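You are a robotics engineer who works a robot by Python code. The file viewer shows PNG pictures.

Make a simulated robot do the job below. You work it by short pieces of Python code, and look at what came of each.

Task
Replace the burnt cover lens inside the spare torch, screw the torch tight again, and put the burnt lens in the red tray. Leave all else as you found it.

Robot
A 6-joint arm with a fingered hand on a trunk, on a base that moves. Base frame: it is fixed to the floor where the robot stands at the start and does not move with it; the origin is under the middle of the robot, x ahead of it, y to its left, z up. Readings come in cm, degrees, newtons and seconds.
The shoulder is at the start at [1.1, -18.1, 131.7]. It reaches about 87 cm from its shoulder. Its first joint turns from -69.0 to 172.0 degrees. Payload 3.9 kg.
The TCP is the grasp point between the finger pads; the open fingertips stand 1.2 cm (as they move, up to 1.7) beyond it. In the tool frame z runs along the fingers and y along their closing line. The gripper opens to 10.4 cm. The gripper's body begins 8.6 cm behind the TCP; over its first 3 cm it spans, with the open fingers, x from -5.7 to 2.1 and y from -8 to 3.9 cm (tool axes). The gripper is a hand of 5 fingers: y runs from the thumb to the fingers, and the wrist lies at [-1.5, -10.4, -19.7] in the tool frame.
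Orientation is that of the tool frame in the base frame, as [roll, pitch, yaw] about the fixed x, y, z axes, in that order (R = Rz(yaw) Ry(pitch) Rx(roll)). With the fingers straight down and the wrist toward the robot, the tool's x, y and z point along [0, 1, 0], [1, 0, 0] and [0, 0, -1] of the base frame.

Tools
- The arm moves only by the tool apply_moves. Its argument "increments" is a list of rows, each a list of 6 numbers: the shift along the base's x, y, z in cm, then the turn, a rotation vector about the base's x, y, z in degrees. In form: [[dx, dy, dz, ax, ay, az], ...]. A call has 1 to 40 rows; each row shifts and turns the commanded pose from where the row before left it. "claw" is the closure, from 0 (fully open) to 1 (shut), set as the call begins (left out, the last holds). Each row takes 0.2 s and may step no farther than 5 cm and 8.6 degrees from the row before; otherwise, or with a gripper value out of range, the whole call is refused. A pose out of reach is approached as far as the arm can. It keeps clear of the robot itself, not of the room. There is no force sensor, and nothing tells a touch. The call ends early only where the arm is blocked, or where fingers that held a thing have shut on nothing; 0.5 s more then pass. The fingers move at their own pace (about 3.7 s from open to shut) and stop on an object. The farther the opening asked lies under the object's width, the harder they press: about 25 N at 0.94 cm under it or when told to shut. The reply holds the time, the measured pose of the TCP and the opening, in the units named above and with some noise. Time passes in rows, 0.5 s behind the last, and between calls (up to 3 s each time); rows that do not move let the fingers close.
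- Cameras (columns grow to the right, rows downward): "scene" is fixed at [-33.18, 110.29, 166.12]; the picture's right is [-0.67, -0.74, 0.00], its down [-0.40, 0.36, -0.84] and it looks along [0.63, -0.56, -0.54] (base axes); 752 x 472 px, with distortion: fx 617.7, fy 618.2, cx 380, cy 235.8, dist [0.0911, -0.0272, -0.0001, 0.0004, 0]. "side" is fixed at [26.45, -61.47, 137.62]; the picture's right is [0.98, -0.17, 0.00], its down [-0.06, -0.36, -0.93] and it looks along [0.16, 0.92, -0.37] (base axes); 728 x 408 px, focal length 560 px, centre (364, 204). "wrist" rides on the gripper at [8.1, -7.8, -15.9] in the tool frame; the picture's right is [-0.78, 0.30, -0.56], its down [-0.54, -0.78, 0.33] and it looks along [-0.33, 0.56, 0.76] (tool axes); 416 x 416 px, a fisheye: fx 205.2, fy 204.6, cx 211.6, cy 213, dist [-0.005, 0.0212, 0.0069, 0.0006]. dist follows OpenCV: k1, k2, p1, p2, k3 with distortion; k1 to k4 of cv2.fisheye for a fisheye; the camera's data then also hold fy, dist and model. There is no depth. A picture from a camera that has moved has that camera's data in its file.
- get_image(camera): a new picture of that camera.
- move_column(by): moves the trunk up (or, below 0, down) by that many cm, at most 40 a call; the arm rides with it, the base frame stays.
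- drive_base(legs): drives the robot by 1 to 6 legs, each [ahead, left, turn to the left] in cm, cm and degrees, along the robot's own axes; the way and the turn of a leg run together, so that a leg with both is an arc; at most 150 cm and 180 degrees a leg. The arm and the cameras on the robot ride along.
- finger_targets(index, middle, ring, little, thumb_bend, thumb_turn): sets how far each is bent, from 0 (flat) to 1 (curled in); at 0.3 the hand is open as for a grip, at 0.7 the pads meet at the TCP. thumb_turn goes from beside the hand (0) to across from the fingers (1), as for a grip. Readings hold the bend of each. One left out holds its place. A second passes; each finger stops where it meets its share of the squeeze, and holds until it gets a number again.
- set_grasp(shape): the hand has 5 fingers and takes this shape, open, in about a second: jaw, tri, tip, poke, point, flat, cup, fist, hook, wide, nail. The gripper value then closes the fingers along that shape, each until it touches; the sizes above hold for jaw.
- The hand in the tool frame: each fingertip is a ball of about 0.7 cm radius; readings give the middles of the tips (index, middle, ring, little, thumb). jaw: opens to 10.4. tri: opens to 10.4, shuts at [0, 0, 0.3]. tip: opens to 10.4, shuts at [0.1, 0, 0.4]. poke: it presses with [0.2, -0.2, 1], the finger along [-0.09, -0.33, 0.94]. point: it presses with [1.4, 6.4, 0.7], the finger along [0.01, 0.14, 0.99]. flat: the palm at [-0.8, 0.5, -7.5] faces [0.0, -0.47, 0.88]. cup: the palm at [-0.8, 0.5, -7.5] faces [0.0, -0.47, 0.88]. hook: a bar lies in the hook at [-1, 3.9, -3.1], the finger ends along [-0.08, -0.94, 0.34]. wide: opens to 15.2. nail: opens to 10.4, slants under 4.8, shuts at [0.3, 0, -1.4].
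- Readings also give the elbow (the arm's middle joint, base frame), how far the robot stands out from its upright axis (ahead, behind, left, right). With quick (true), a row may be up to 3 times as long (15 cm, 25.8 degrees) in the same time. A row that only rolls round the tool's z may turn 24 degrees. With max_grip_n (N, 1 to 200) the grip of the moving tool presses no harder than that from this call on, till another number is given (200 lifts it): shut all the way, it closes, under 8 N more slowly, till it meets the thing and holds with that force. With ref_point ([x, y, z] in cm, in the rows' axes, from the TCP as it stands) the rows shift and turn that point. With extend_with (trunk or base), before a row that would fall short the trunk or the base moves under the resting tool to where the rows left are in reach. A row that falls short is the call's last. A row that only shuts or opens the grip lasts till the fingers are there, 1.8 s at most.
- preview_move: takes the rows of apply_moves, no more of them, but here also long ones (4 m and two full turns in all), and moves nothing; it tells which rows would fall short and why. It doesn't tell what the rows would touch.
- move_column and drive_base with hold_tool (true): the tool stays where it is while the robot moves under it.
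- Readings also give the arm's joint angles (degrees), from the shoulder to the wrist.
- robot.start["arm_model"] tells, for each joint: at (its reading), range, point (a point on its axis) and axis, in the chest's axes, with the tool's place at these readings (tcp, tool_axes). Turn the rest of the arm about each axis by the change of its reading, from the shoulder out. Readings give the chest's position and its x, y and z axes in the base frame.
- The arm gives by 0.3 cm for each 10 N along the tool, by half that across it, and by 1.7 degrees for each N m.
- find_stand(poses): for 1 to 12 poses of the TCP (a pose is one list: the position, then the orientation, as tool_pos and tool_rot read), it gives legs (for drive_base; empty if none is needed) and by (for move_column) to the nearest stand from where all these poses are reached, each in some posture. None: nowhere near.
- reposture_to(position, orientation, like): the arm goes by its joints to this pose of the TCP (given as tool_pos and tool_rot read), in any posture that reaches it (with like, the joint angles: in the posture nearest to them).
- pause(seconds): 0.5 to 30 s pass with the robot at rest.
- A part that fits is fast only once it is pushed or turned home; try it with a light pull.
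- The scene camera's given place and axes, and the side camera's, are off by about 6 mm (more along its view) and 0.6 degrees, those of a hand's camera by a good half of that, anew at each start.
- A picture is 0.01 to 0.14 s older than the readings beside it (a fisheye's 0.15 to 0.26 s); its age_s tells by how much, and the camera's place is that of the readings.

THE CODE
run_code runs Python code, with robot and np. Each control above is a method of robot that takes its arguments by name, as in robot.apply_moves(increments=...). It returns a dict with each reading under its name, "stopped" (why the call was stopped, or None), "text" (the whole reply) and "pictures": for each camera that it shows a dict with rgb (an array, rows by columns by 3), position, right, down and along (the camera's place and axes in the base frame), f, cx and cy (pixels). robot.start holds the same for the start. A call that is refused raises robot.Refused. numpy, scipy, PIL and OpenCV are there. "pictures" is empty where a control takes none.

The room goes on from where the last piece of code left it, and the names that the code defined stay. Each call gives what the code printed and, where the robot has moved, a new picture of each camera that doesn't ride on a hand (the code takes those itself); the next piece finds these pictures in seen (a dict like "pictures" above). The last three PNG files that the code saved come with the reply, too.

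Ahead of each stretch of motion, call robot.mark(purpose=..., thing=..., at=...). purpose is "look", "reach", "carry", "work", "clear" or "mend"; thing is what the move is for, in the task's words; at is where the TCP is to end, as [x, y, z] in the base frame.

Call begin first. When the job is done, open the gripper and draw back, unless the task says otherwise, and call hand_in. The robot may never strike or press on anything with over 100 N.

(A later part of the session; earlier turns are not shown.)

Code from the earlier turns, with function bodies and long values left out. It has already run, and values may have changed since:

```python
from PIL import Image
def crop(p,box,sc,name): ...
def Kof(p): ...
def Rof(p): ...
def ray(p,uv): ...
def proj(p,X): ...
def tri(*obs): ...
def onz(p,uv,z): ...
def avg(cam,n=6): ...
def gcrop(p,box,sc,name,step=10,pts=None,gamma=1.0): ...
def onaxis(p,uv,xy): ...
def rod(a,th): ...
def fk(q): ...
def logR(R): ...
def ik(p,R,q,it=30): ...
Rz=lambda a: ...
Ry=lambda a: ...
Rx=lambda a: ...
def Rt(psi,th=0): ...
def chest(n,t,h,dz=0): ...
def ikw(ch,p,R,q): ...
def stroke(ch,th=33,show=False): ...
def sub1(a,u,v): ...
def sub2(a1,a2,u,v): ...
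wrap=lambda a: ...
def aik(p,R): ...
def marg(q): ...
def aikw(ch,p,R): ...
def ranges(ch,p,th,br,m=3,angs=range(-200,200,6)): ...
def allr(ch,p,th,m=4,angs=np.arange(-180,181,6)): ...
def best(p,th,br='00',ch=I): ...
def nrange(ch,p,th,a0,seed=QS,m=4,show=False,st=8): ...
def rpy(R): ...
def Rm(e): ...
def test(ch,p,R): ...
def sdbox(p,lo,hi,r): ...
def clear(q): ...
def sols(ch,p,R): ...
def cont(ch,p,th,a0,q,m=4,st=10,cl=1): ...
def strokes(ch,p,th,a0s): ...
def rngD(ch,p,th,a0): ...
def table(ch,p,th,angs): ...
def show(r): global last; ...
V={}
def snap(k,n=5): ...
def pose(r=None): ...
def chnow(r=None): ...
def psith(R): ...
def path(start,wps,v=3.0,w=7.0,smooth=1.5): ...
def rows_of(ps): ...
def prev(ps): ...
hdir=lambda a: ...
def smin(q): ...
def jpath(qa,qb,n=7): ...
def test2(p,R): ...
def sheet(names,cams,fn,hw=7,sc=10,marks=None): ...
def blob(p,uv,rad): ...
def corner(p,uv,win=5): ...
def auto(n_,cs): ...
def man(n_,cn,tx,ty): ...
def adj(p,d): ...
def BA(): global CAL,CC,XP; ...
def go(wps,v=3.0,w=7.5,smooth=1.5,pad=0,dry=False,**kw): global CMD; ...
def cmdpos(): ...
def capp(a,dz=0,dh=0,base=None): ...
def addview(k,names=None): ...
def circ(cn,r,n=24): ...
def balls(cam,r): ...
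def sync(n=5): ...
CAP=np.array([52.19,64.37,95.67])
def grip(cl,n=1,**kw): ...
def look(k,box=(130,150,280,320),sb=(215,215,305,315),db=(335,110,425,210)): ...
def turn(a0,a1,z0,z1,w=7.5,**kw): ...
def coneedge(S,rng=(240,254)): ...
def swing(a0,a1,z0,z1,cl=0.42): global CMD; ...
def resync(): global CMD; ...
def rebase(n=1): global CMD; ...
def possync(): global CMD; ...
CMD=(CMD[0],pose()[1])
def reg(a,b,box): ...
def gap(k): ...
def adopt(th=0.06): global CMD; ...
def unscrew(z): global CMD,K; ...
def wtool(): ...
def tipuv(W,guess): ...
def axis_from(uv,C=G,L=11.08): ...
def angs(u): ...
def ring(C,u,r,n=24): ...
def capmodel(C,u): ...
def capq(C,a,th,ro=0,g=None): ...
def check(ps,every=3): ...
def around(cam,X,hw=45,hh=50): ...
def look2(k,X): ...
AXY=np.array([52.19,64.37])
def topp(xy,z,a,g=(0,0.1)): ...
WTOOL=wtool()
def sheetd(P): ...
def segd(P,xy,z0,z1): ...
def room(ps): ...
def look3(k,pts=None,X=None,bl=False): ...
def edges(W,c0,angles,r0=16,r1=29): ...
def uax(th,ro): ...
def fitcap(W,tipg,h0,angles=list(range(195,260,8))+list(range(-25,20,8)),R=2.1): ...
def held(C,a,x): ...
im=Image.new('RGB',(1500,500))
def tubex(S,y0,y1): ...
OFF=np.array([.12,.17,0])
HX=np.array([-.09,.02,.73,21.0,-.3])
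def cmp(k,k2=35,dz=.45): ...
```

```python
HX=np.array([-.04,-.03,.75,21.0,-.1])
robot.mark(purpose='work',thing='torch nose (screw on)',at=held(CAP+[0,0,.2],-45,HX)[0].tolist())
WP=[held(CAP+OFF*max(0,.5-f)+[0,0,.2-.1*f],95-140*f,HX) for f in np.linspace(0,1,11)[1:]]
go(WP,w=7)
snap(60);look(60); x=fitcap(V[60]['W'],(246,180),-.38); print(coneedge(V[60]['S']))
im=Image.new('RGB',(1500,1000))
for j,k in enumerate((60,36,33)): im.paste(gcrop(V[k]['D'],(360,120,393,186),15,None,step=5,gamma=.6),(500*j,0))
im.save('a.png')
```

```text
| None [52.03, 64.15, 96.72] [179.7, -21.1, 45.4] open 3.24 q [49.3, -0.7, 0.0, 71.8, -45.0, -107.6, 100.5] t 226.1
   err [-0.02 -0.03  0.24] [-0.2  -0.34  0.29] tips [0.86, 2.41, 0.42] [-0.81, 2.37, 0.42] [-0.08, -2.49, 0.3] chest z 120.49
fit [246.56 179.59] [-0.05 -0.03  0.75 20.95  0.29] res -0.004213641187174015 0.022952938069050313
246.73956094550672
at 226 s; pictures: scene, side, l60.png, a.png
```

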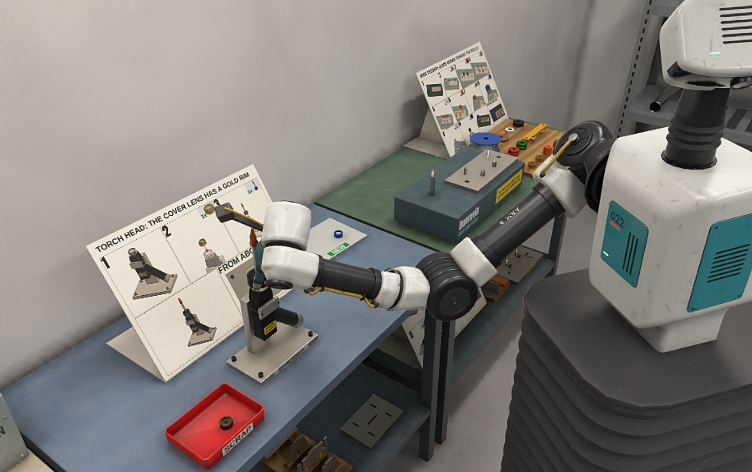

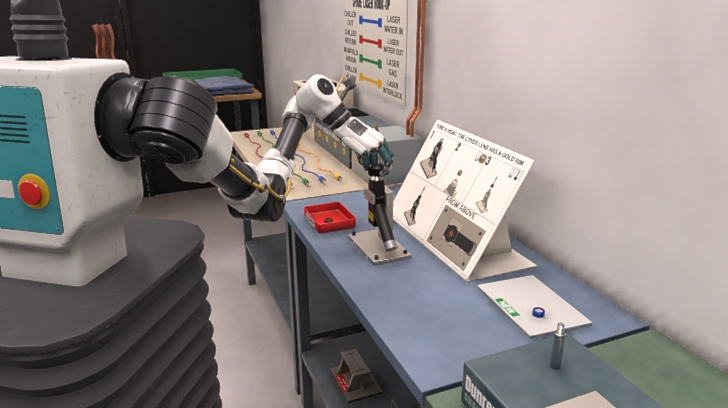

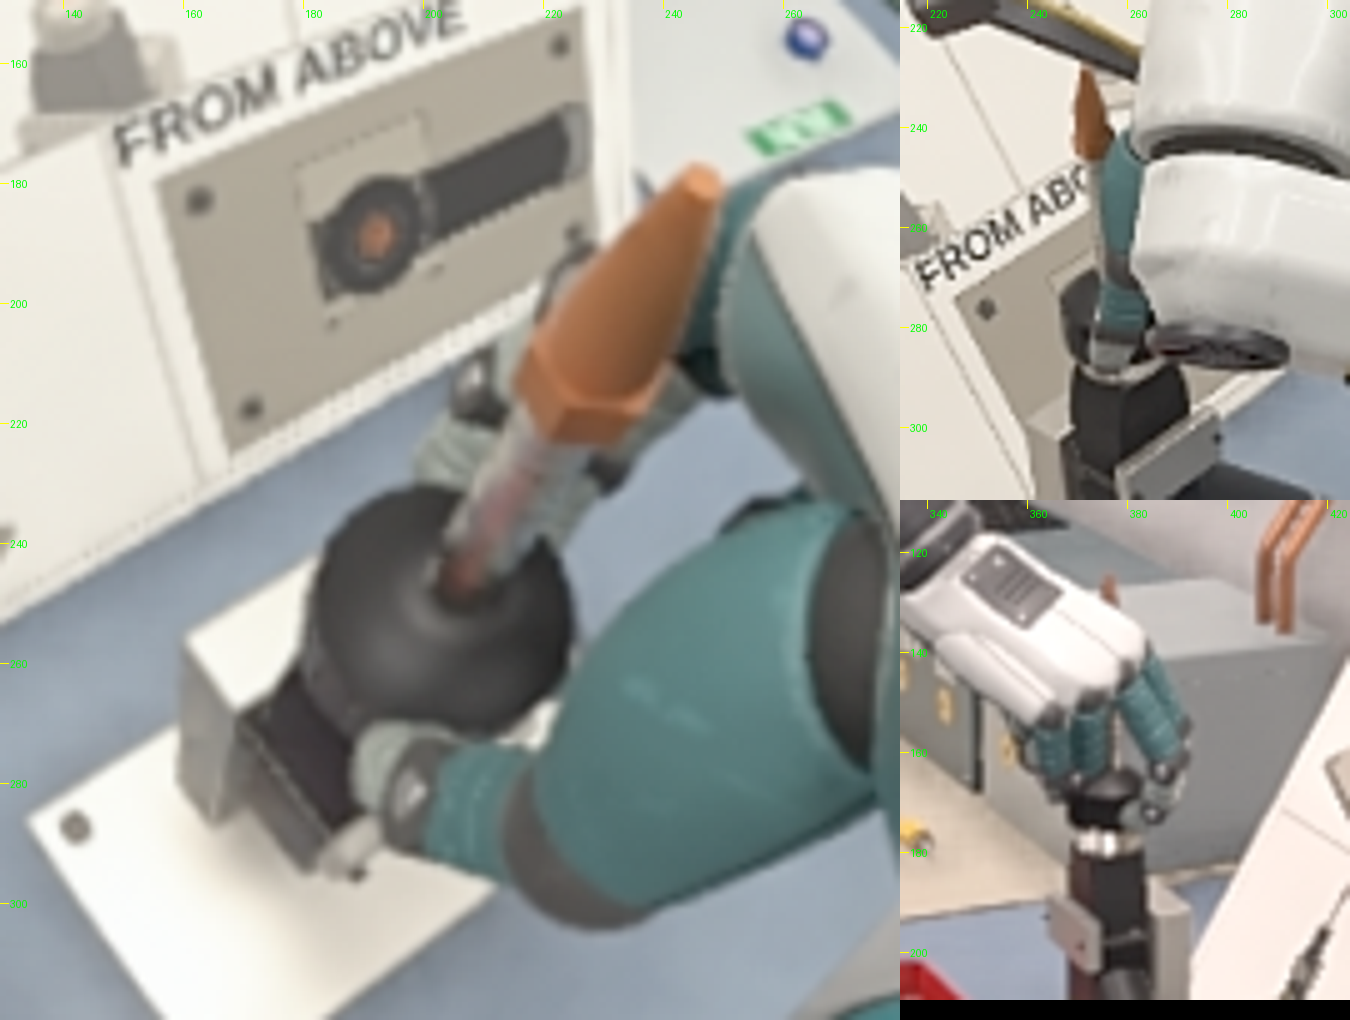

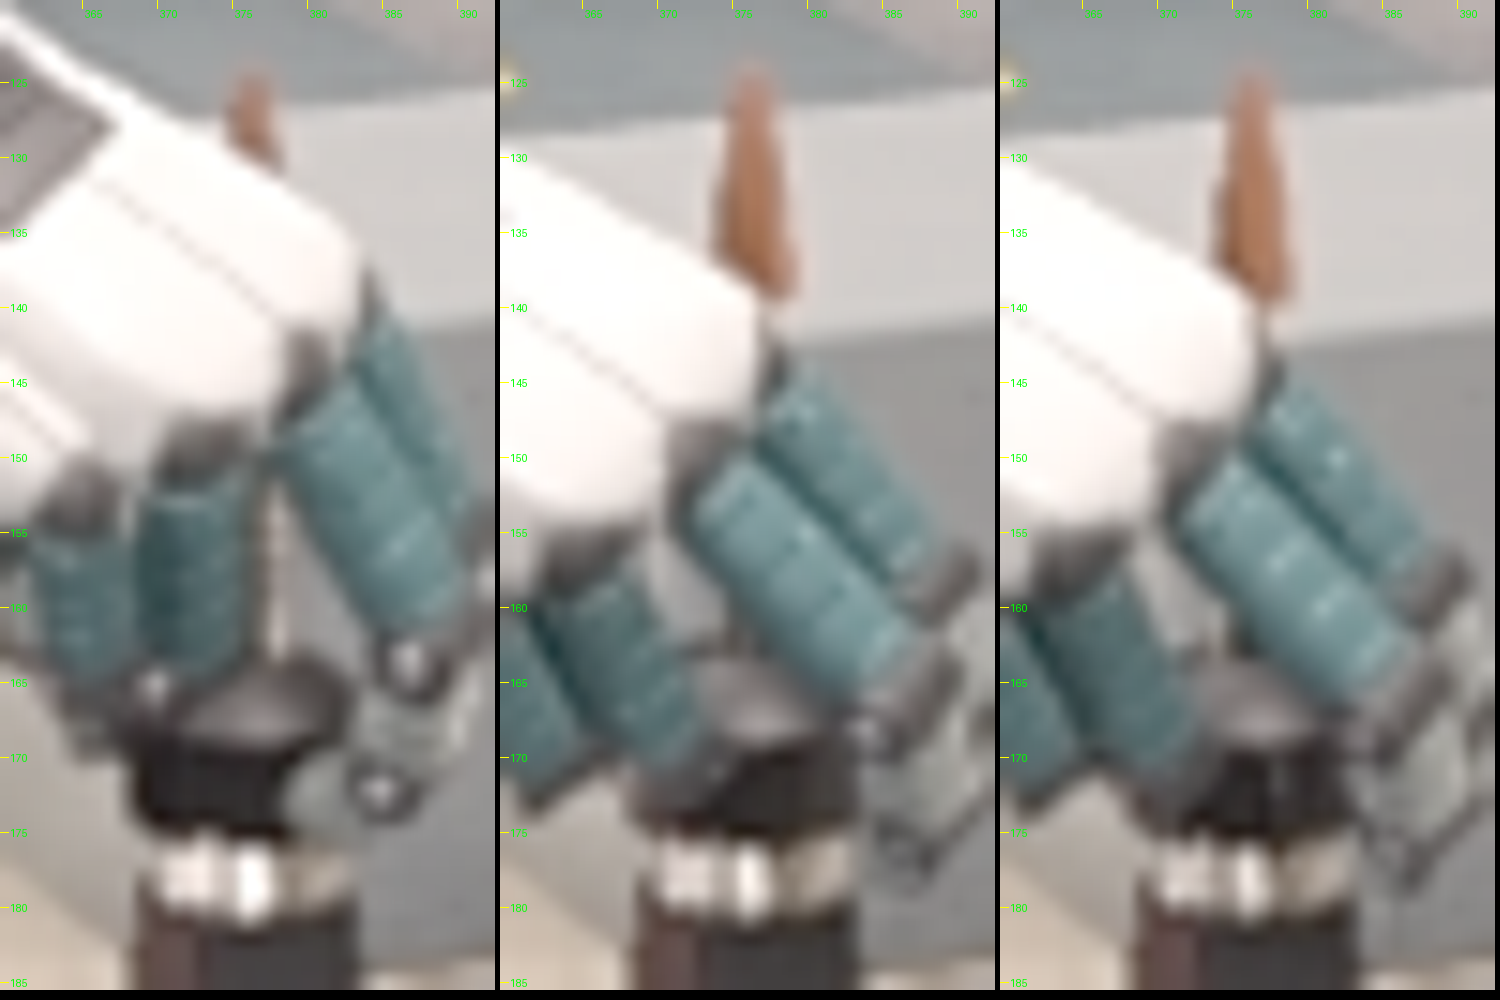

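```python
robot.mark(purpose='work',thing='torch nose (light pull)',at=held(CAP+[0,0,.8],-45,HX)[0].tolist())
go([held(CAP+[0,0,.8],-45,HX)+(.4,)],smooth=1)
snap(61); possync()
def gapD(k):
    a=V[k]['D']['rgb'].astype(float).mean(2)[171:184,371:375]; a=(a/255)**2.2; return (a-a[[0,1,-1]].mean()).sum(0).mean().round(3)
print([gapD(k) for k in(60,61)])
im=Image.new('RGB',(1000,1000))
for j,k in enumerate((60,61)): im.paste(gcrop(V[k]['D'],(360,120,393,186),15,None,step=5,gamma=.6),(500*j,0))
im.save('a.png')
```

```text
| None [51.95, 64.23, 96.59] [179.8, -20.7, 45.3] open 3.21 q [49.6, -0.7, 0.0, 71.7, -45.1, -108.1, 100.1] t 226.9
   err [-0.1   0.05 -0.59] [-0.42  0.01  0.23] tips [0.84, 2.37, 0.39] [-0.89, 2.24, 0.35] [0.0, -2.53, 0.25] chest z 120.41
   possync [-0.02 -0.04  0.1 ]
[np.float64(2.04), np.float64(2.184)]
at 227 s; pictures: scene, side, a.png
```

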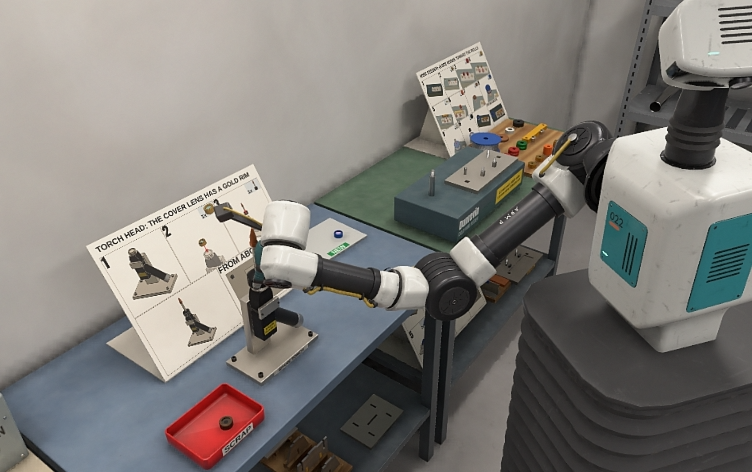

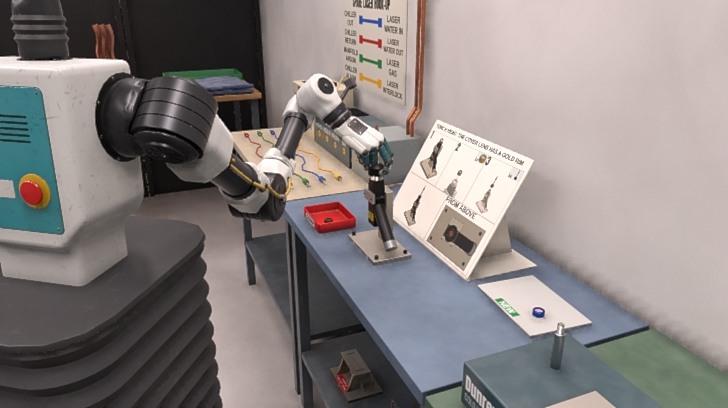

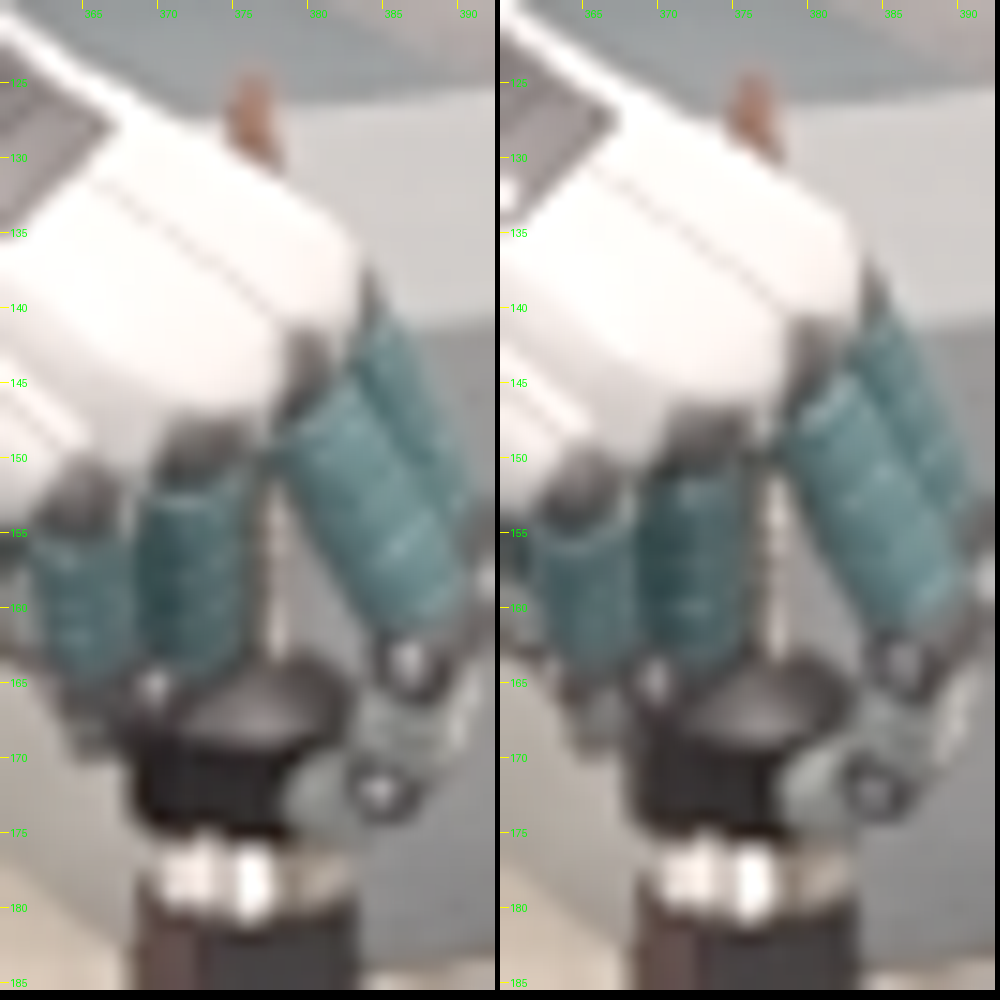

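```python
K=62; TOT=140; PAIRS=[]
def back(z,a1=95,first=None):
    robot.mark(purpose='reach',thing='torch nose (new grip)',at=capp(a1,z)[0].tolist())
    adopt()
    if first is None: grip(.42); a0=psith(CMD[1])[0]
    else: go([first],v=.6,smooth=1,claw=.42,pad=3,max_grip_n=200); a0=-45
    adopt()
    n=int((a1-a0)/15); go([capp(a,z) for a in np.linspace(a0,a1,n+1)[(1 if first is None else 2):]],w=8.4)
def screw(z,a1=-55,first=None):
    global K,TOT
    back(z,first=first); grip(1.0); snap(K,3)
    robot.mark(purpose='work',thing='torch nose (screw on)',at=capp(a1,z)[0].tolist())
    turn(95,a1,z,z-.06); snap(K+1,3); PAIRS.append((K,K+1)); TOT+=95-a1
    lag=np.degrees(logR(pose()[1]@CMD[1].T))[2]; print('TOTAL',TOT,'gap',gap(K),gapD(K+1),'lag',lag); K+=2; return lag
def hexes(ks,fn='a.png'):
    im=Image.new('RGB',(280*len(ks[0]),420*len(ks)))
    for i,row in enumerate(ks):
        for j,k in enumerate(row): im.paste(gcrop(V[k]['W'],(190,190,230,250),7,None,step=100,gamma=.8),(280*j,420*i))
    im.save(fn)
for i in range(4):
    lag=screw(.42-.05*i,first=held(CAP+[0,0,.35],-45,HX) if i==0 else None)
    if lag>1 or last['stopped']:break
hexes(list(zip(*PAIRS)))
```

```text
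possync [-0.02 -0.04  0.1 ]
| None [51.91, 64.2, 96.59] [179.8, -20.9, 45.2] open 5.97 q [49.4, -0.7, 0.0, 71.9, -45.1, -107.8, 100.4] t 228.3
   err [-0.14  0.02 -0.14] [-0.27 -0.13  0.13] tips [0.9, 3.64, 0.42] [-0.85, 3.71, 0.34] [0.08, -3.76, 0.29] chest z 120.52
   possync [-0.03 -0.04 -0.01]
| None [52.38, 64.13, 96.32] [179.8, -31.1, -174.6] open 5.96 q [60.5, 31.0, 0.0, 53.7, 65.3, -100.8, -23.0] t 232.6
   err [ 0.   -0.21 -0.08] [0.16 0.12 0.3 ] tips [0.9, 3.64, 0.42] [-0.85, 3.71, 0.34] [0.08, -3.76, 0.29] chest z 120.45
| None [52.4, 64.16, 96.32] [179.8, -30.9, -174.6] open 3.47 q [60.5, 31.0, 0.0, 53.7, 65.2, -100.7, -22.9] t 234.5
   err [ 0.02 -0.18 -0.08] [ 0.18 -0.08  0.3 ] tips [0.79, 2.64, 0.39] [-0.94, 2.64, 0.38] [-0.02, -2.3, 0.32]
| None [51.95, 64.43, 96.32] [-179.9, -31.0, 35.2] open 3.18 q [47.2, -2.8, 0.0, 71.1, -51.3, -105.1, 115.0] t 239.3
   err [-0.06  0.13 -0.02] [0.07 0.05 0.25] tips [0.84, 2.47, 0.42] [-0.88, 2.47, 0.44] [0.07, -2.3, 0.29] chest z 120.5
TOTAL 290 gap 0.662 1.496 lag 0.2515037701887641
   possync [-0.04 -0.06  0.08]
| None [52.04, 64.14, 96.4] [180.0, -30.9, 35.3] open 6.15 q [47.1, -2.8, 0.0, 71.1, -51.3, -105.3, 114.8] t 240.8
   err [ 0.03 -0.1  -0.02] [-0.06  0.08  0.3 ] tips [0.92, 3.69, 0.39] [-0.82, 3.69, 0.43] [0.03, -3.73, 0.31]
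   possync [-0.02 -0.01 -0.01]
| None [52.41, 64.2, 96.33] [179.9, -31.2, -174.8] open 6.14 q [60.8, 30.7, 0.0, 53.2, 64.7, -100.7, -22.9] t 245.2
   err [ 0.03 -0.14 -0.02] [0.07 0.21 0.15] tips [0.92, 3.69, 0.39] [-0.79, 3.7, 0.42] [0.03, -3.73, 0.31] chest z 120.41
| None [52.44, 64.27, 96.32] [-179.8, -31.0, -175.2] open 3.3 q [60.6, 30.8, 0.0, 53.8, 64.6, -100.8, -22.5] t 247.9
   err [ 0.06 -0.07 -0.03] [-0.17 -0.01 -0.1 ] tips [0.94, 2.66, 0.4] [-0.79, 2.62, 0.32] [0.0, -2.32, 0.39]
| None [51.93, 64.48, 96.35] [-179.9, -31.0, 35.3] open 3.2 q [46.9, -2.9, 0.0, 71.3, -51.2, -105.0, 115.1] t 252.7
   err [-0.08  0.18  0.06] [0.07 0.05 0.35] tips [0.85, 2.51, 0.39] [-0.88, 2.43, 0.29] [-0.03, -2.4, 0.28] chest z 120.42
TOTAL 440 gap 0.601 1.464 lag 0.3515037515375998
   possync [0.06 0.   0.08]
| None [51.91, 64.14, 96.27] [-180.0, -30.8, 35.3] open 5.92 q [47.0, -2.7, 0.0, 71.1, -51.2, -105.0, 114.9] t 254.8
   err [-0.1  -0.16 -0.1 ] [-0.12  0.16  0.3 ] tips [0.85, 3.69, 0.38] [-0.86, 3.7, 0.31] [0.04, -3.72, 0.3]
   possync [ 0.03  0.   -0.01]
| None [52.5, 64.35, 96.2] [179.9, -31.2, -174.9] open 5.92 q [61.1, 30.8, 0.0, 52.6, 64.7, -100.6, -23.3] t 259.3
   err [ 0.12  0.01 -0.1 ] [0.07 0.21 0.05] tips [0.85, 3.69, 0.38] [-0.86, 3.7, 0.31] [0.04, -3.72, 0.3] chest z 120.57
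| None [52.52, 64.4, 96.19] [179.9, -31.1, -175.0] open 3.22 q [60.8, 30.8, 0.0, 53.2, 64.8, -100.5, -22.9] t 261.8
   err [ 0.14  0.06 -0.11] [ 0.08  0.11 -0.05] tips [0.8, 2.53, 0.46] [-0.97, 2.44, 0.31] [0.04, -2.42, 0.29]
| None [51.97, 64.34, 96.24] [179.4, -30.9, 35.4] open 3.12 q [47.2, -2.9, 0.0, 70.5, -51.8, -104.9, 115.2] t 266.5
   err [-0.04  0.04  0.  ] [-0.48 -0.21  0.09] tips [0.86, 2.43, 0.41] [-1.03, 2.37, 0.31] [0.04, -2.42, 0.29] chest z 120.46
TOTAL 590 gap 0.552 1.073 lag 0.09142325513587309
   possync [0.03 0.   0.02]
| None [52.0, 64.29, 96.27] [179.5, -30.9, 35.6] open 6.12 q [47.3, -2.8, 0.0, 70.5, -51.5, -104.8, 115.0] t 268.7
   err [-0.01 -0.01  0.03] [-0.41 -0.17  0.34] tips [0.81, 3.73, 0.5] [-0.93, 3.69, 0.36] [-0.03, -3.89, 0.27]
   possync [ 0.06 -0.01  0.09]
| None [52.47, 64.48, 96.19] [179.4, -30.9, -174.7] open 6.12 q [60.5, 30.8, 0.0, 53.2, 65.0, -100.2, -23.3] t 273.1
   err [ 0.09  0.14 -0.06] [ 0.52 -0.05 -0.01] tips [0.81, 3.73, 0.5] [-0.93, 3.69, 0.36] [-0.03, -3.89, 0.27] chest z 120.44
| None [52.47, 64.51, 96.23] [179.5, -30.9, -174.9] open 3.0 q [59.8, 31.1, 0.0, 54.6, 65.4, -100.1, -22.5] t 275.7
   err [ 0.09  0.17 -0.02] [ 0.44 -0.06 -0.16] tips [0.94, 2.4, 0.46] [-0.91, 2.4, 0.43] [-0.12, -2.47, 0.3]
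| None [51.92, 64.25, 96.15] [179.8, -30.9, 35.2] open 2.95 q [47.0, -2.8, 0.0, 70.8, -51.4, -105.0, 115.2] t 280.7
   err [-0.09 -0.05 -0.04] [-0.2  -0.02  0.1 ] tips [0.82, 2.3, 0.4] [-1.04, 2.26, 0.4] [0.02, -2.51, 0.27] chest z 120.52
TOTAL 740 gap 0.483 0.886 lag 0.09714181494786124
at 281 s; pictures: scene, side, a.png
```

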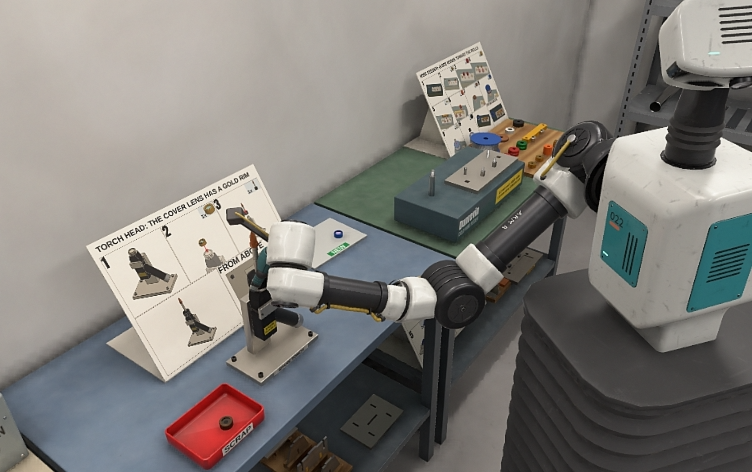

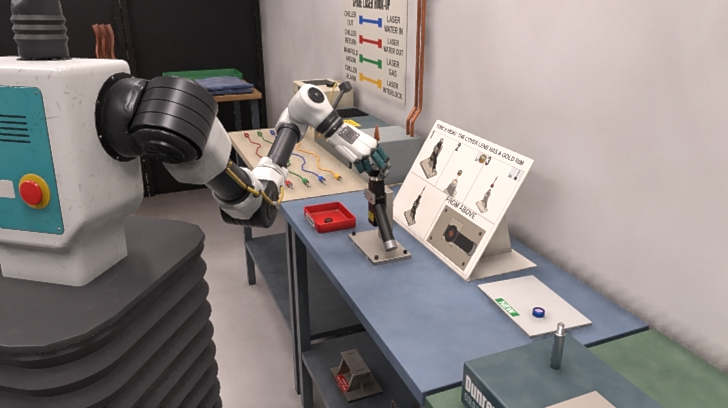

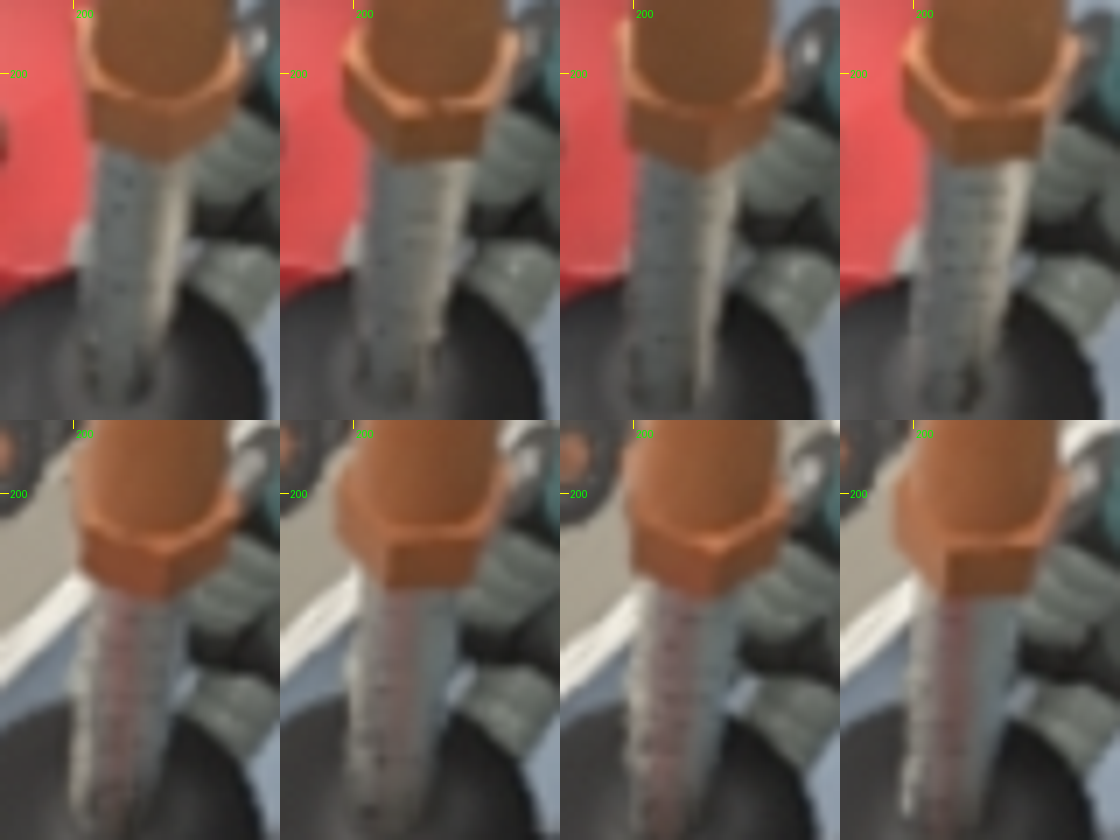

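```python
for i in range(4,8):
    lag=screw(.42-.05*i)
    if lag>.9 or last['stopped']:break
hexes(list(zip(*PAIRS[4:])))
```

```text
possync [ 0.04 -0.03  0.04]
| None [52.1, 64.28, 96.37] [179.8, -31.0, 35.2] open 6.11 q [47.3, -2.8, 0.0, 70.4, -51.4, -104.9, 115.3] t 282.9
   err [ 0.09 -0.02  0.18] [-0.14 -0.1   0.1 ] tips [0.92, 3.72, 0.41] [-0.92, 3.73, 0.43] [-0.07, -3.84, 0.25]
   possync [ 0.04 -0.01  0.04]
| None [52.48, 64.19, 96.14] [180.0, -31.1, -174.9] open 6.11 q [60.4, 30.9, 0.0, 53.5, 65.0, -100.5, -23.0] t 287.7
   err [ 0.1  -0.15 -0.06] [-0.01  0.1   0.1 ] tips [0.92, 3.72, 0.41] [-0.92, 3.73, 0.43] [-0.07, -3.84, 0.25] chest z 120.49
| None [52.46, 64.23, 96.13] [179.8, -31.1, -174.8] open 3.14 q [60.4, 30.9, 0.0, 53.5, 65.0, -100.5, -23.0] t 290.3
   err [ 0.08 -0.11 -0.07] [0.16 0.11 0.1 ] tips [0.83, 2.59, 0.37] [-0.9, 2.48, 0.38] [0.0, -2.29, 0.32]
| None [51.97, 64.33, 96.18] [-179.8, -31.0, 35.0] open 3.07 q [47.0, -2.7, 0.0, 71.0, -51.0, -104.9, 115.3] t 295.0
   err [-0.04  0.03  0.04] [0.14 0.1  0.1 ] tips [0.8, 2.44, 0.4] [-1.01, 2.38, 0.36] [-0.12, -2.46, 0.28] chest z 120.48
TOTAL 890 gap 0.44 0.868 lag 0.10300761498201962
   possync [ 0.09 -0.02  0.07]
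| None [52.12, 64.28, 96.15] [180.0, -30.9, 35.2] open 6.01 q [47.1, -2.6, 0.0, 70.7, -51.0, -104.8, 115.2] t 297.0
   err [ 0.02 -0.02 -0.06] [-0.06  0.08  0.2 ] tips [0.96, 3.7, 0.4] [-0.89, 3.75, 0.43] [0.06, -3.91, 0.28]
   possync [-0.04 -0.04  0.01]
| None [52.56, 64.22, 96.1] [179.5, -31.0, -174.6] open 6.03 q [60.6, 30.9, 0.0, 53.0, 65.1, -100.2, -23.6] t 301.6
   err [ 0.18 -0.12 -0.05] [0.43 0.04 0.14] tips [0.96, 3.7, 0.4] [-0.89, 3.75, 0.43] [0.06, -3.91, 0.28] chest z 120.44
| None [52.45, 64.35, 96.1] [179.5, -31.1, -174.7] open 3.1 q [60.5, 30.9, 0.0, 53.1, 65.1, -100.2, -23.5] t 303.5
   err [ 0.07  0.01 -0.05] [0.42 0.14 0.04] tips [0.91, 2.51, 0.43] [-0.91, 2.42, 0.47] [-0.01, -2.39, 0.29]
| None [51.91, 64.26, 96.09] [179.9, -30.8, 35.2] open 3.05 q [47.0, -2.8, 0.0, 70.8, -51.2, -105.1, 115.4] t 308.3
   err [-0.1  -0.04  0.  ] [-0.19  0.11  0.15] tips [0.88, 2.41, 0.34] [-0.83, 2.32, 0.42] [0.02, -2.45, 0.32] chest z 120.46
TOTAL 1040 gap 0.366 0.705 lag 0.14864560826323536
   possync [-0.   -0.03  0.07]
| None [52.03, 64.17, 96.07] [179.9, -30.8, 35.2] open 6.12 q [47.1, -2.7, 0.0, 70.7, -51.2, -105.0, 115.2] t 309.8
   err [ 0.02 -0.13 -0.09] [-0.19  0.11  0.15] tips [0.86, 3.72, 0.44] [-0.74, 3.81, 0.36] [0.04, -3.95, 0.25]
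   possync [-0.   -0.06 -0.01]
| None [52.51, 64.35, 96.14] [179.8, -31.3, -174.7] open 6.12 q [60.7, 30.8, 0.0, 52.8, 65.1, -100.4, -23.4] t 314.2
   err [0.13 0.01 0.04] [0.14 0.31 0.2 ] tips [0.86, 3.72, 0.44] [-0.78, 3.72, 0.47] [0.04, -3.95, 0.25] chest z 120.45
| None [52.43, 64.48, 96.08] [179.9, -31.1, -175.0] open 2.99 q [60.6, 30.8, 0.0, 53.0, 65.0, -100.2, -23.2] t 316.1
   err [ 0.05  0.14 -0.02] [ 0.08  0.11 -0.05] tips [1.06, 2.4, 0.42] [-0.77, 2.4, 0.37] [0.02, -2.46, 0.32]
| None [52.09, 64.23, 96.11] [179.9, -30.9, 35.1] open 2.87 q [47.1, -2.7, 0.0, 70.6, -51.3, -104.9, 115.4] t 321.4
   err [ 0.08 -0.07  0.07] [-0.13  0.03  0.05] tips [0.77, 2.3, 0.38] [-0.8, 2.33, 0.43] [-0.12, -2.58, 0.28] chest z 120.43
TOTAL 1190 gap 0.334 0.966 lag 0.04857096348590154
   possync [ 0.04 -0.04  0.07]
| None [52.17, 64.37, 96.21] [179.6, -31.0, 35.3] open 6.0 q [47.1, -2.8, 0.0, 70.5, -51.4, -104.9, 115.3] t 322.9
   err [0.16 0.07 0.1 ] [-0.28 -0.2   0.09] tips [0.83, 3.7, 0.43] [-0.84, 3.65, 0.43] [0.03, -3.96, 0.36]
   possync [ 0.05 -0.07  0.03]
| None [52.36, 64.36, 96.17] [179.8, -31.2, -174.8] open 6.0 q [60.8, 30.7, 0.0, 52.7, 64.9, -100.3, -23.3] t 327.8
   err [-0.02  0.02  0.12] [0.15 0.21 0.1 ] tips [0.83, 3.7, 0.43] [-0.84, 3.65, 0.43] [0.03, -3.96, 0.36] chest z 120.52
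| None [52.44, 64.39, 96.03] [179.9, -31.2, -174.9] open 3.15 q [60.7, 30.7, 0.0, 52.9, 64.8, -100.3, -23.3] t 329.7
   err [ 0.06  0.05 -0.02] [0.07 0.21 0.05] tips [0.88, 2.43, 0.4] [-0.74, 2.47, 0.35] [0.03, -2.46, 0.25]
| None [52.01, 64.38, 96.01] [-180.0, -30.7, 35.4] open 3.01 q [47.0, -2.7, 0.0, 70.6, -51.0, -104.8, 115.2] t 335.0
   err [0.   0.08 0.02] [-0.17  0.25  0.4 ] tips [0.9, 2.36, 0.38] [-0.89, 2.26, 0.36] [0.03, -2.46, 0.25] chest z 120.41
TOTAL 1340 gap 0.301 0.754 lag 0.3999990861458495
at 335 s; pictures: scene, side, a.png
```

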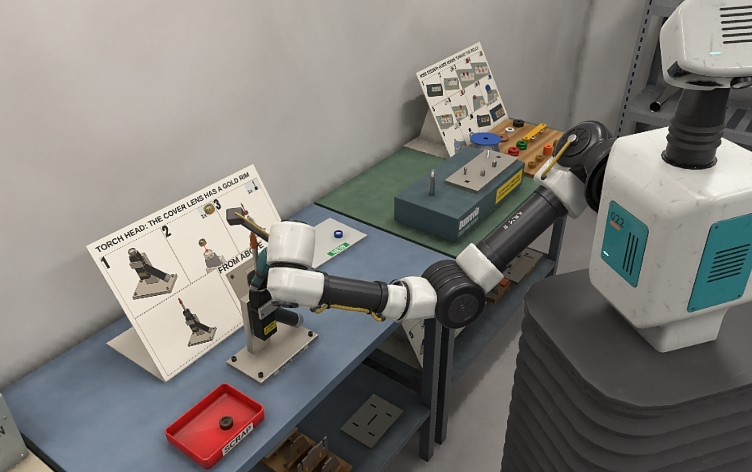

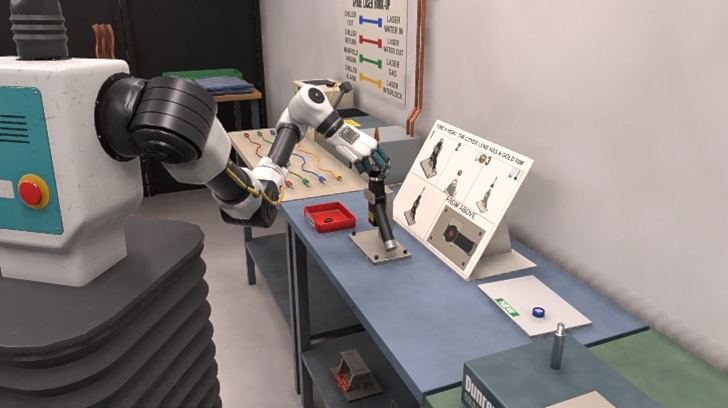

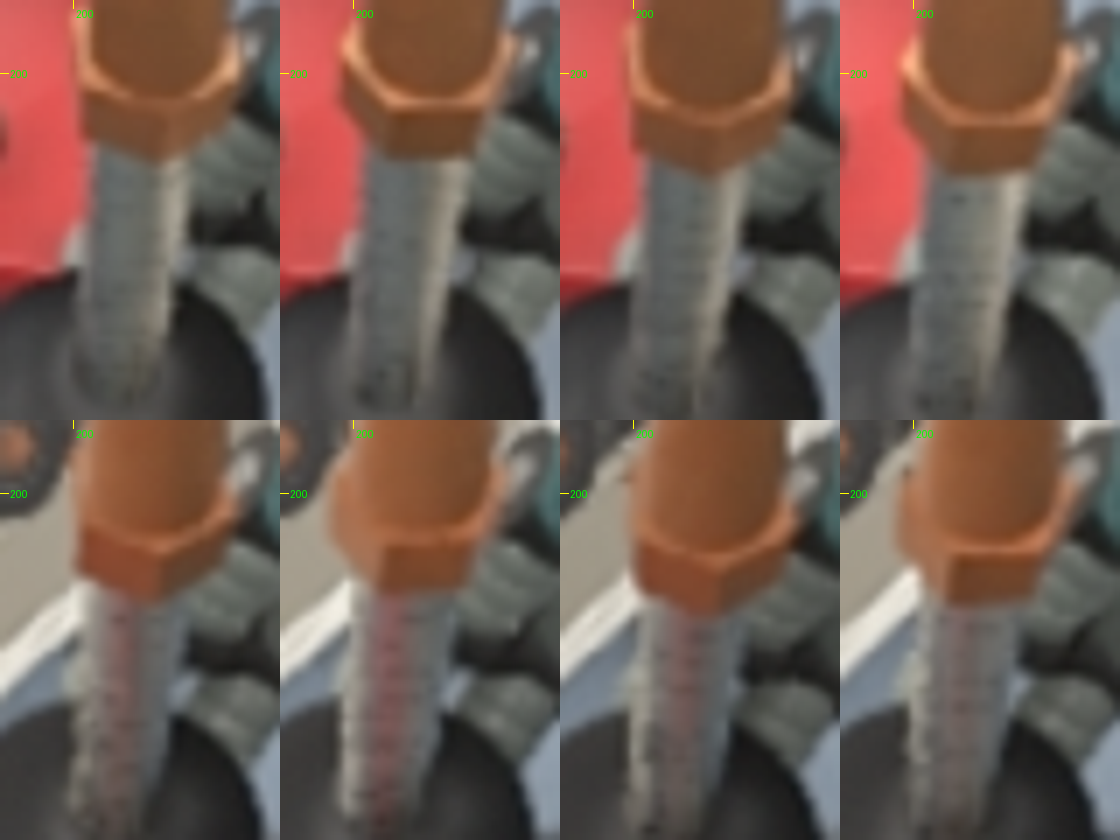

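```python
back(.0); grip(1.0); snap(K); FIN=[K]; print(gap(K)); K+=1
robot.mark(purpose='work',thing='torch nose (tighten)',at=capp(-15)[0].tolist())
A=95
def more(d,w=5):
    global A,K,TOT
    turn(A,A-d,-.03,-.04,w=w); A-=d; TOT+=d; snap(K); FIN.append(K); K+=1
    lag=np.degrees(logR(pose()[1]@CMD[1].T))[2]; print('TOTAL',TOT,'lag',lag); return lag
if more(60,6)<.8: more(25)
hexes([FIN])
```

```text
possync [0.07 0.01 0.04]
| None [52.09, 64.34, 96.01] [179.8, -30.9, 35.4] open 6.09 q [47.1, -2.7, 0.0, 70.4, -51.0, -104.6, 115.3] t 336.5
   err [0.01 0.04 0.02] [-0.2  -0.02  0.3 ] tips [0.81, 3.67, 0.36] [-0.97, 3.68, 0.44] [-0.01, -3.88, 0.26]
   possync [ 0.02 -0.01  0.05]
| None [52.28, 64.53, 96.04] [179.8, -31.2, -174.9] open 6.09 q [60.5, 30.7, 0.0, 53.1, 64.9, -100.1, -23.2] t 341.6
   err [-0.1   0.19  0.06] [ 0.15  0.21 -0.  ] tips [0.81, 3.67, 0.36] [-0.97, 3.68, 0.44] [-0.01, -3.88, 0.26] chest z 120.61
| None [52.32, 64.57, 96.03] [179.8, -31.1, -174.9] open 3.16 q [60.5, 30.7, 0.0, 53.1, 64.9, -100.1, -23.2] t 343.5
   err [-0.06  0.23  0.05] [ 0.16  0.11 -0.  ] tips [0.93, 2.3, 0.33] [-1.02, 2.28, 0.38] [0.05, -2.49, 0.33]
0.242
| None [52.25, 64.25, 95.91] [179.7, -30.9, 125.2] open 3.03 q [29.1, 30.8, 0.0, 102.8, 30.9, -79.6, 48.8] t 346.4
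   err [-0.01  0.06 -0.03] [ 0.07 -0.27  0.05] tips [0.84, 2.43, 0.44] [-0.9, 2.38, 0.42] [0.09, -2.5, 0.34] chest z 120.61
TOTAL 1400 lag 0.04571263578264956
| None [52.17, 64.04, 96.09] [180.0, -31.1, 100.1] open 3.0 q [29.9, 17.4, 0.0, 104.4, 0.6, -86.7, 65.6] t 348.2
   err [-0.   -0.14  0.15] [0.1  0.02 0.1 ] tips [0.84, 2.43, 0.44] [-0.75, 2.33, 0.45] [0.09, -2.5, 0.34] chest z 120.61
TOTAL 1425 lag 0.09999997461515805
at 348 s; pictures: scene, side, a.png
```

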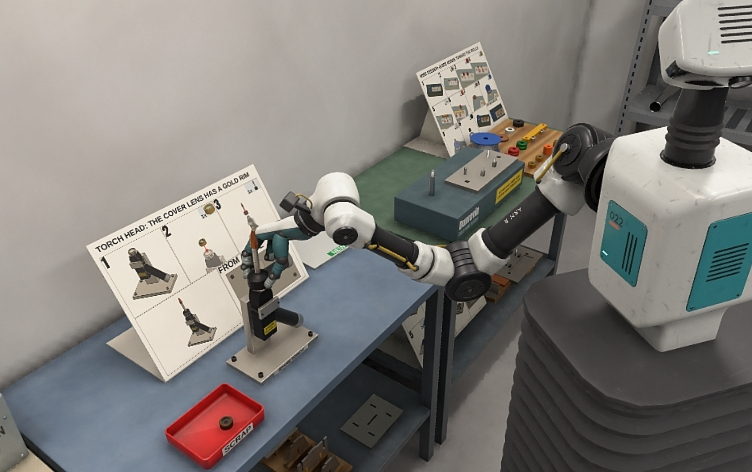

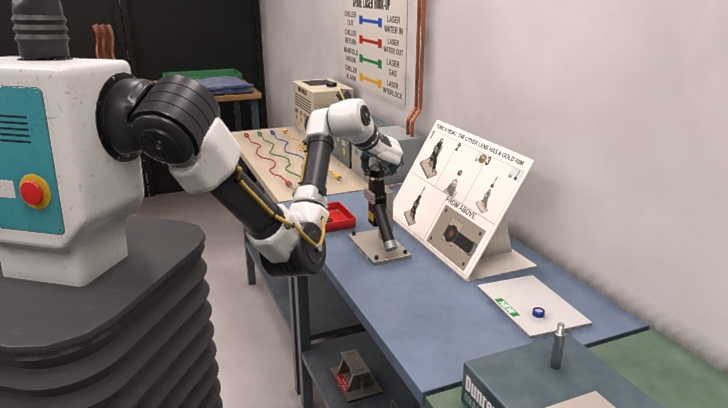

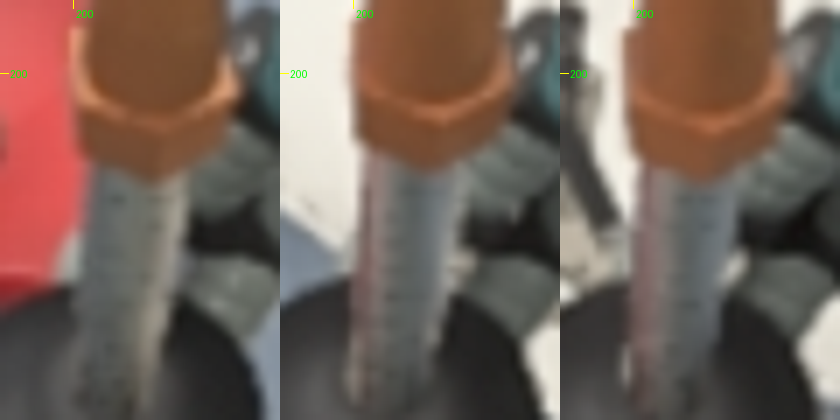

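```python
more(25)
hexes([FIN])
```

```text
| None [51.98, 64.29, 96.03] [179.7, -31.0, 75.5] open 2.98 q [34.1, 5.3, 0.0, 96.9, -27.1, -91.2, 80.7] t 349.8
   err [-0.11  0.09  0.09] [-0.07 -0.25  0.35] tips [0.84, 2.43, 0.44] [-0.81, 2.39, 0.36] [0.09, -2.5, 0.34] chest z 120.51
TOTAL 1450 lag 0.34548773822653134
at 350 s; pictures: scene, side, a.png
```

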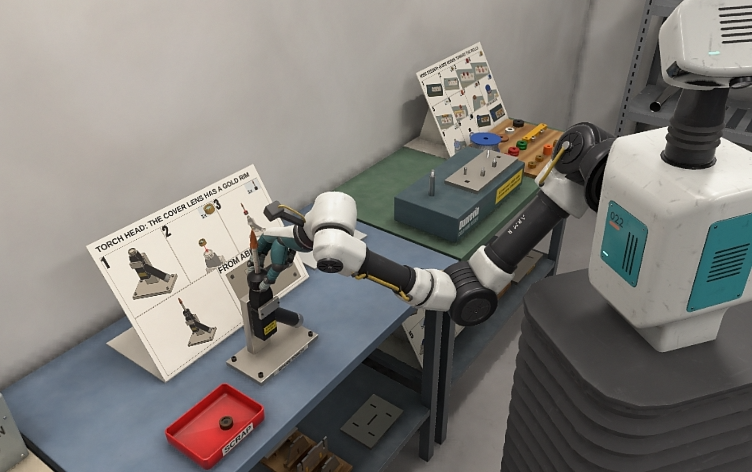

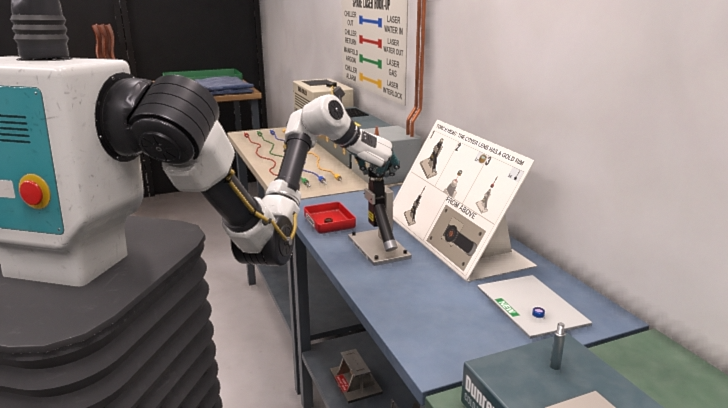

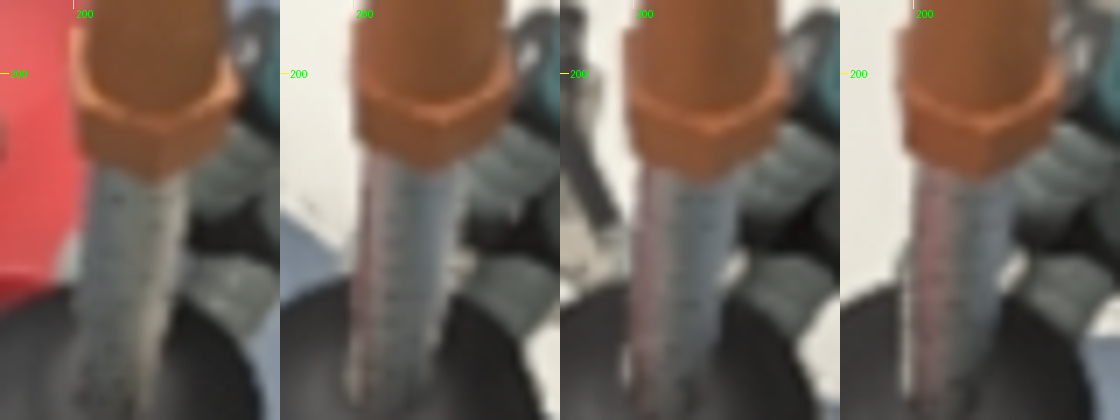

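```python
more(20,4)
hexes([FIN])
```

```text
| None [52.07, 64.23, 96.02] [179.8, -30.7, 55.4] open 2.97 q [39.6, -0.5, 0.0, 85.6, -43.0, -96.7, 96.7] t 351.5
   err [ 0.03 -0.02  0.08] [-0.34  0.03  0.3 ] tips [0.8, 2.28, 0.45] [-0.84, 2.42, 0.37] [-0.03, -2.46, 0.25] chest z 120.5
TOTAL 1470 lag 0.2974402188940382
at 352 s; pictures: scene, side, a.png
```

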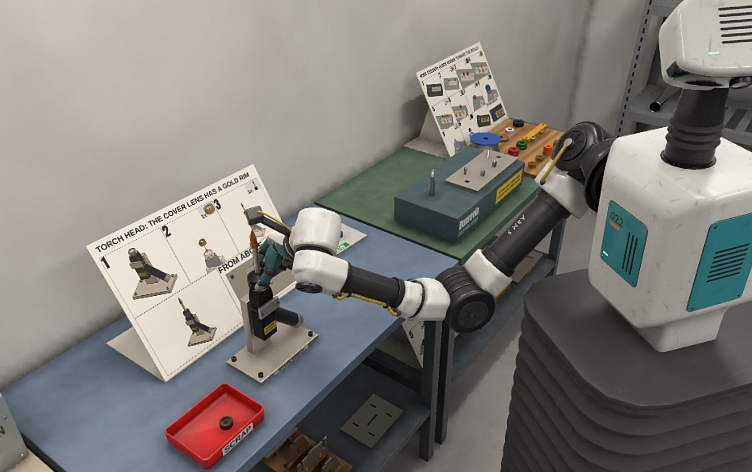

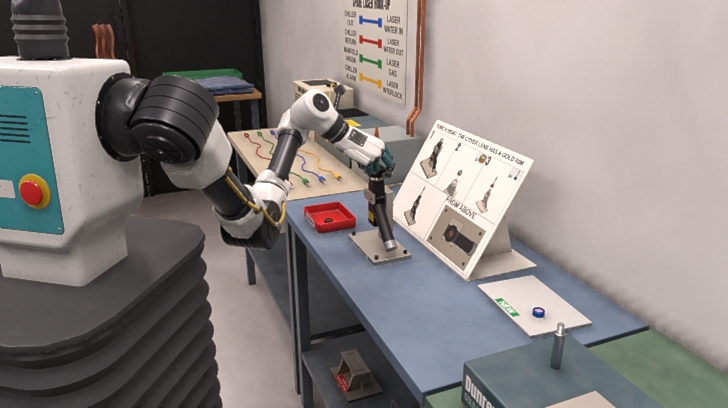

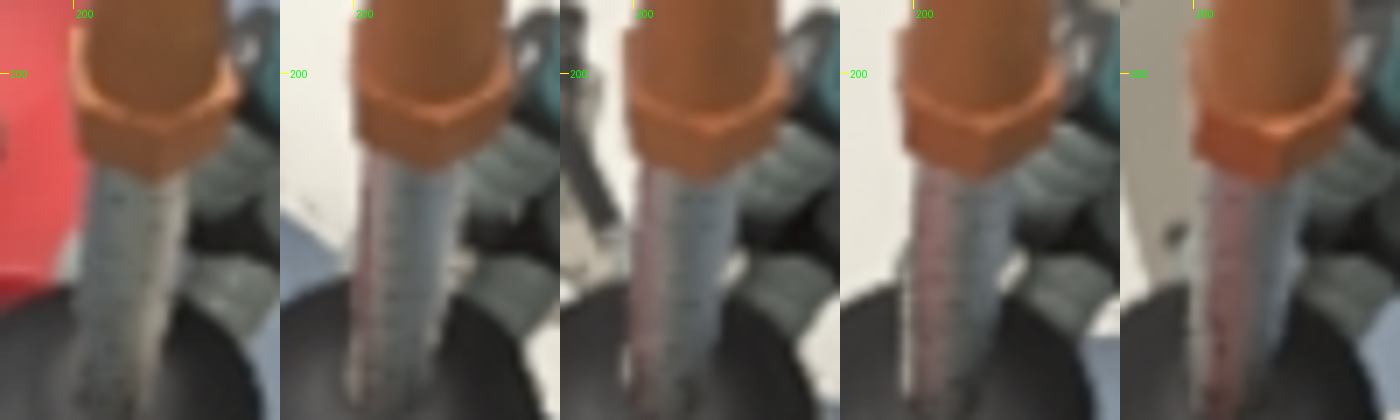

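```python
more(25,4)
hexes([FIN[-4:]])
im=Image.new('RGB',(1500,1000))
for j,k in enumerate((FIN[-1],8,12)): im.paste(gcrop(V[k]['D'],(360,120,393,186),15,None,step=5,gamma=.6),(500*j,0))
im.save('b.png')
print([round(coneedge(V[k]['S']),2) for k in FIN+[8,9,10]])
```

```text
| None [51.99, 64.36, 95.92] [180.0, -30.8, 30.6] open 2.94 q [49.1, -3.0, 0.0, 66.5, -51.9, -107.0, 120.1] t 353.5
   err [-0.01  0.04 -0.02] [-0.1   0.17  0.6 ] tips [1.0, 2.24, 0.47] [-0.84, 2.42, 0.37] [-0.03, -2.46, 0.25] chest z 120.51
TOTAL 1495 lag 0.5999993907627934
[np.float64(248.44), np.float64(248.43), np.float64(248.68), np.float64(248.67), np.float64(248.8), np.float64(248.89), np.float64(248.86), np.float64(248.35), np.float64(248.4)]
at 353 s; pictures: scene, side, a.png, b.png
```

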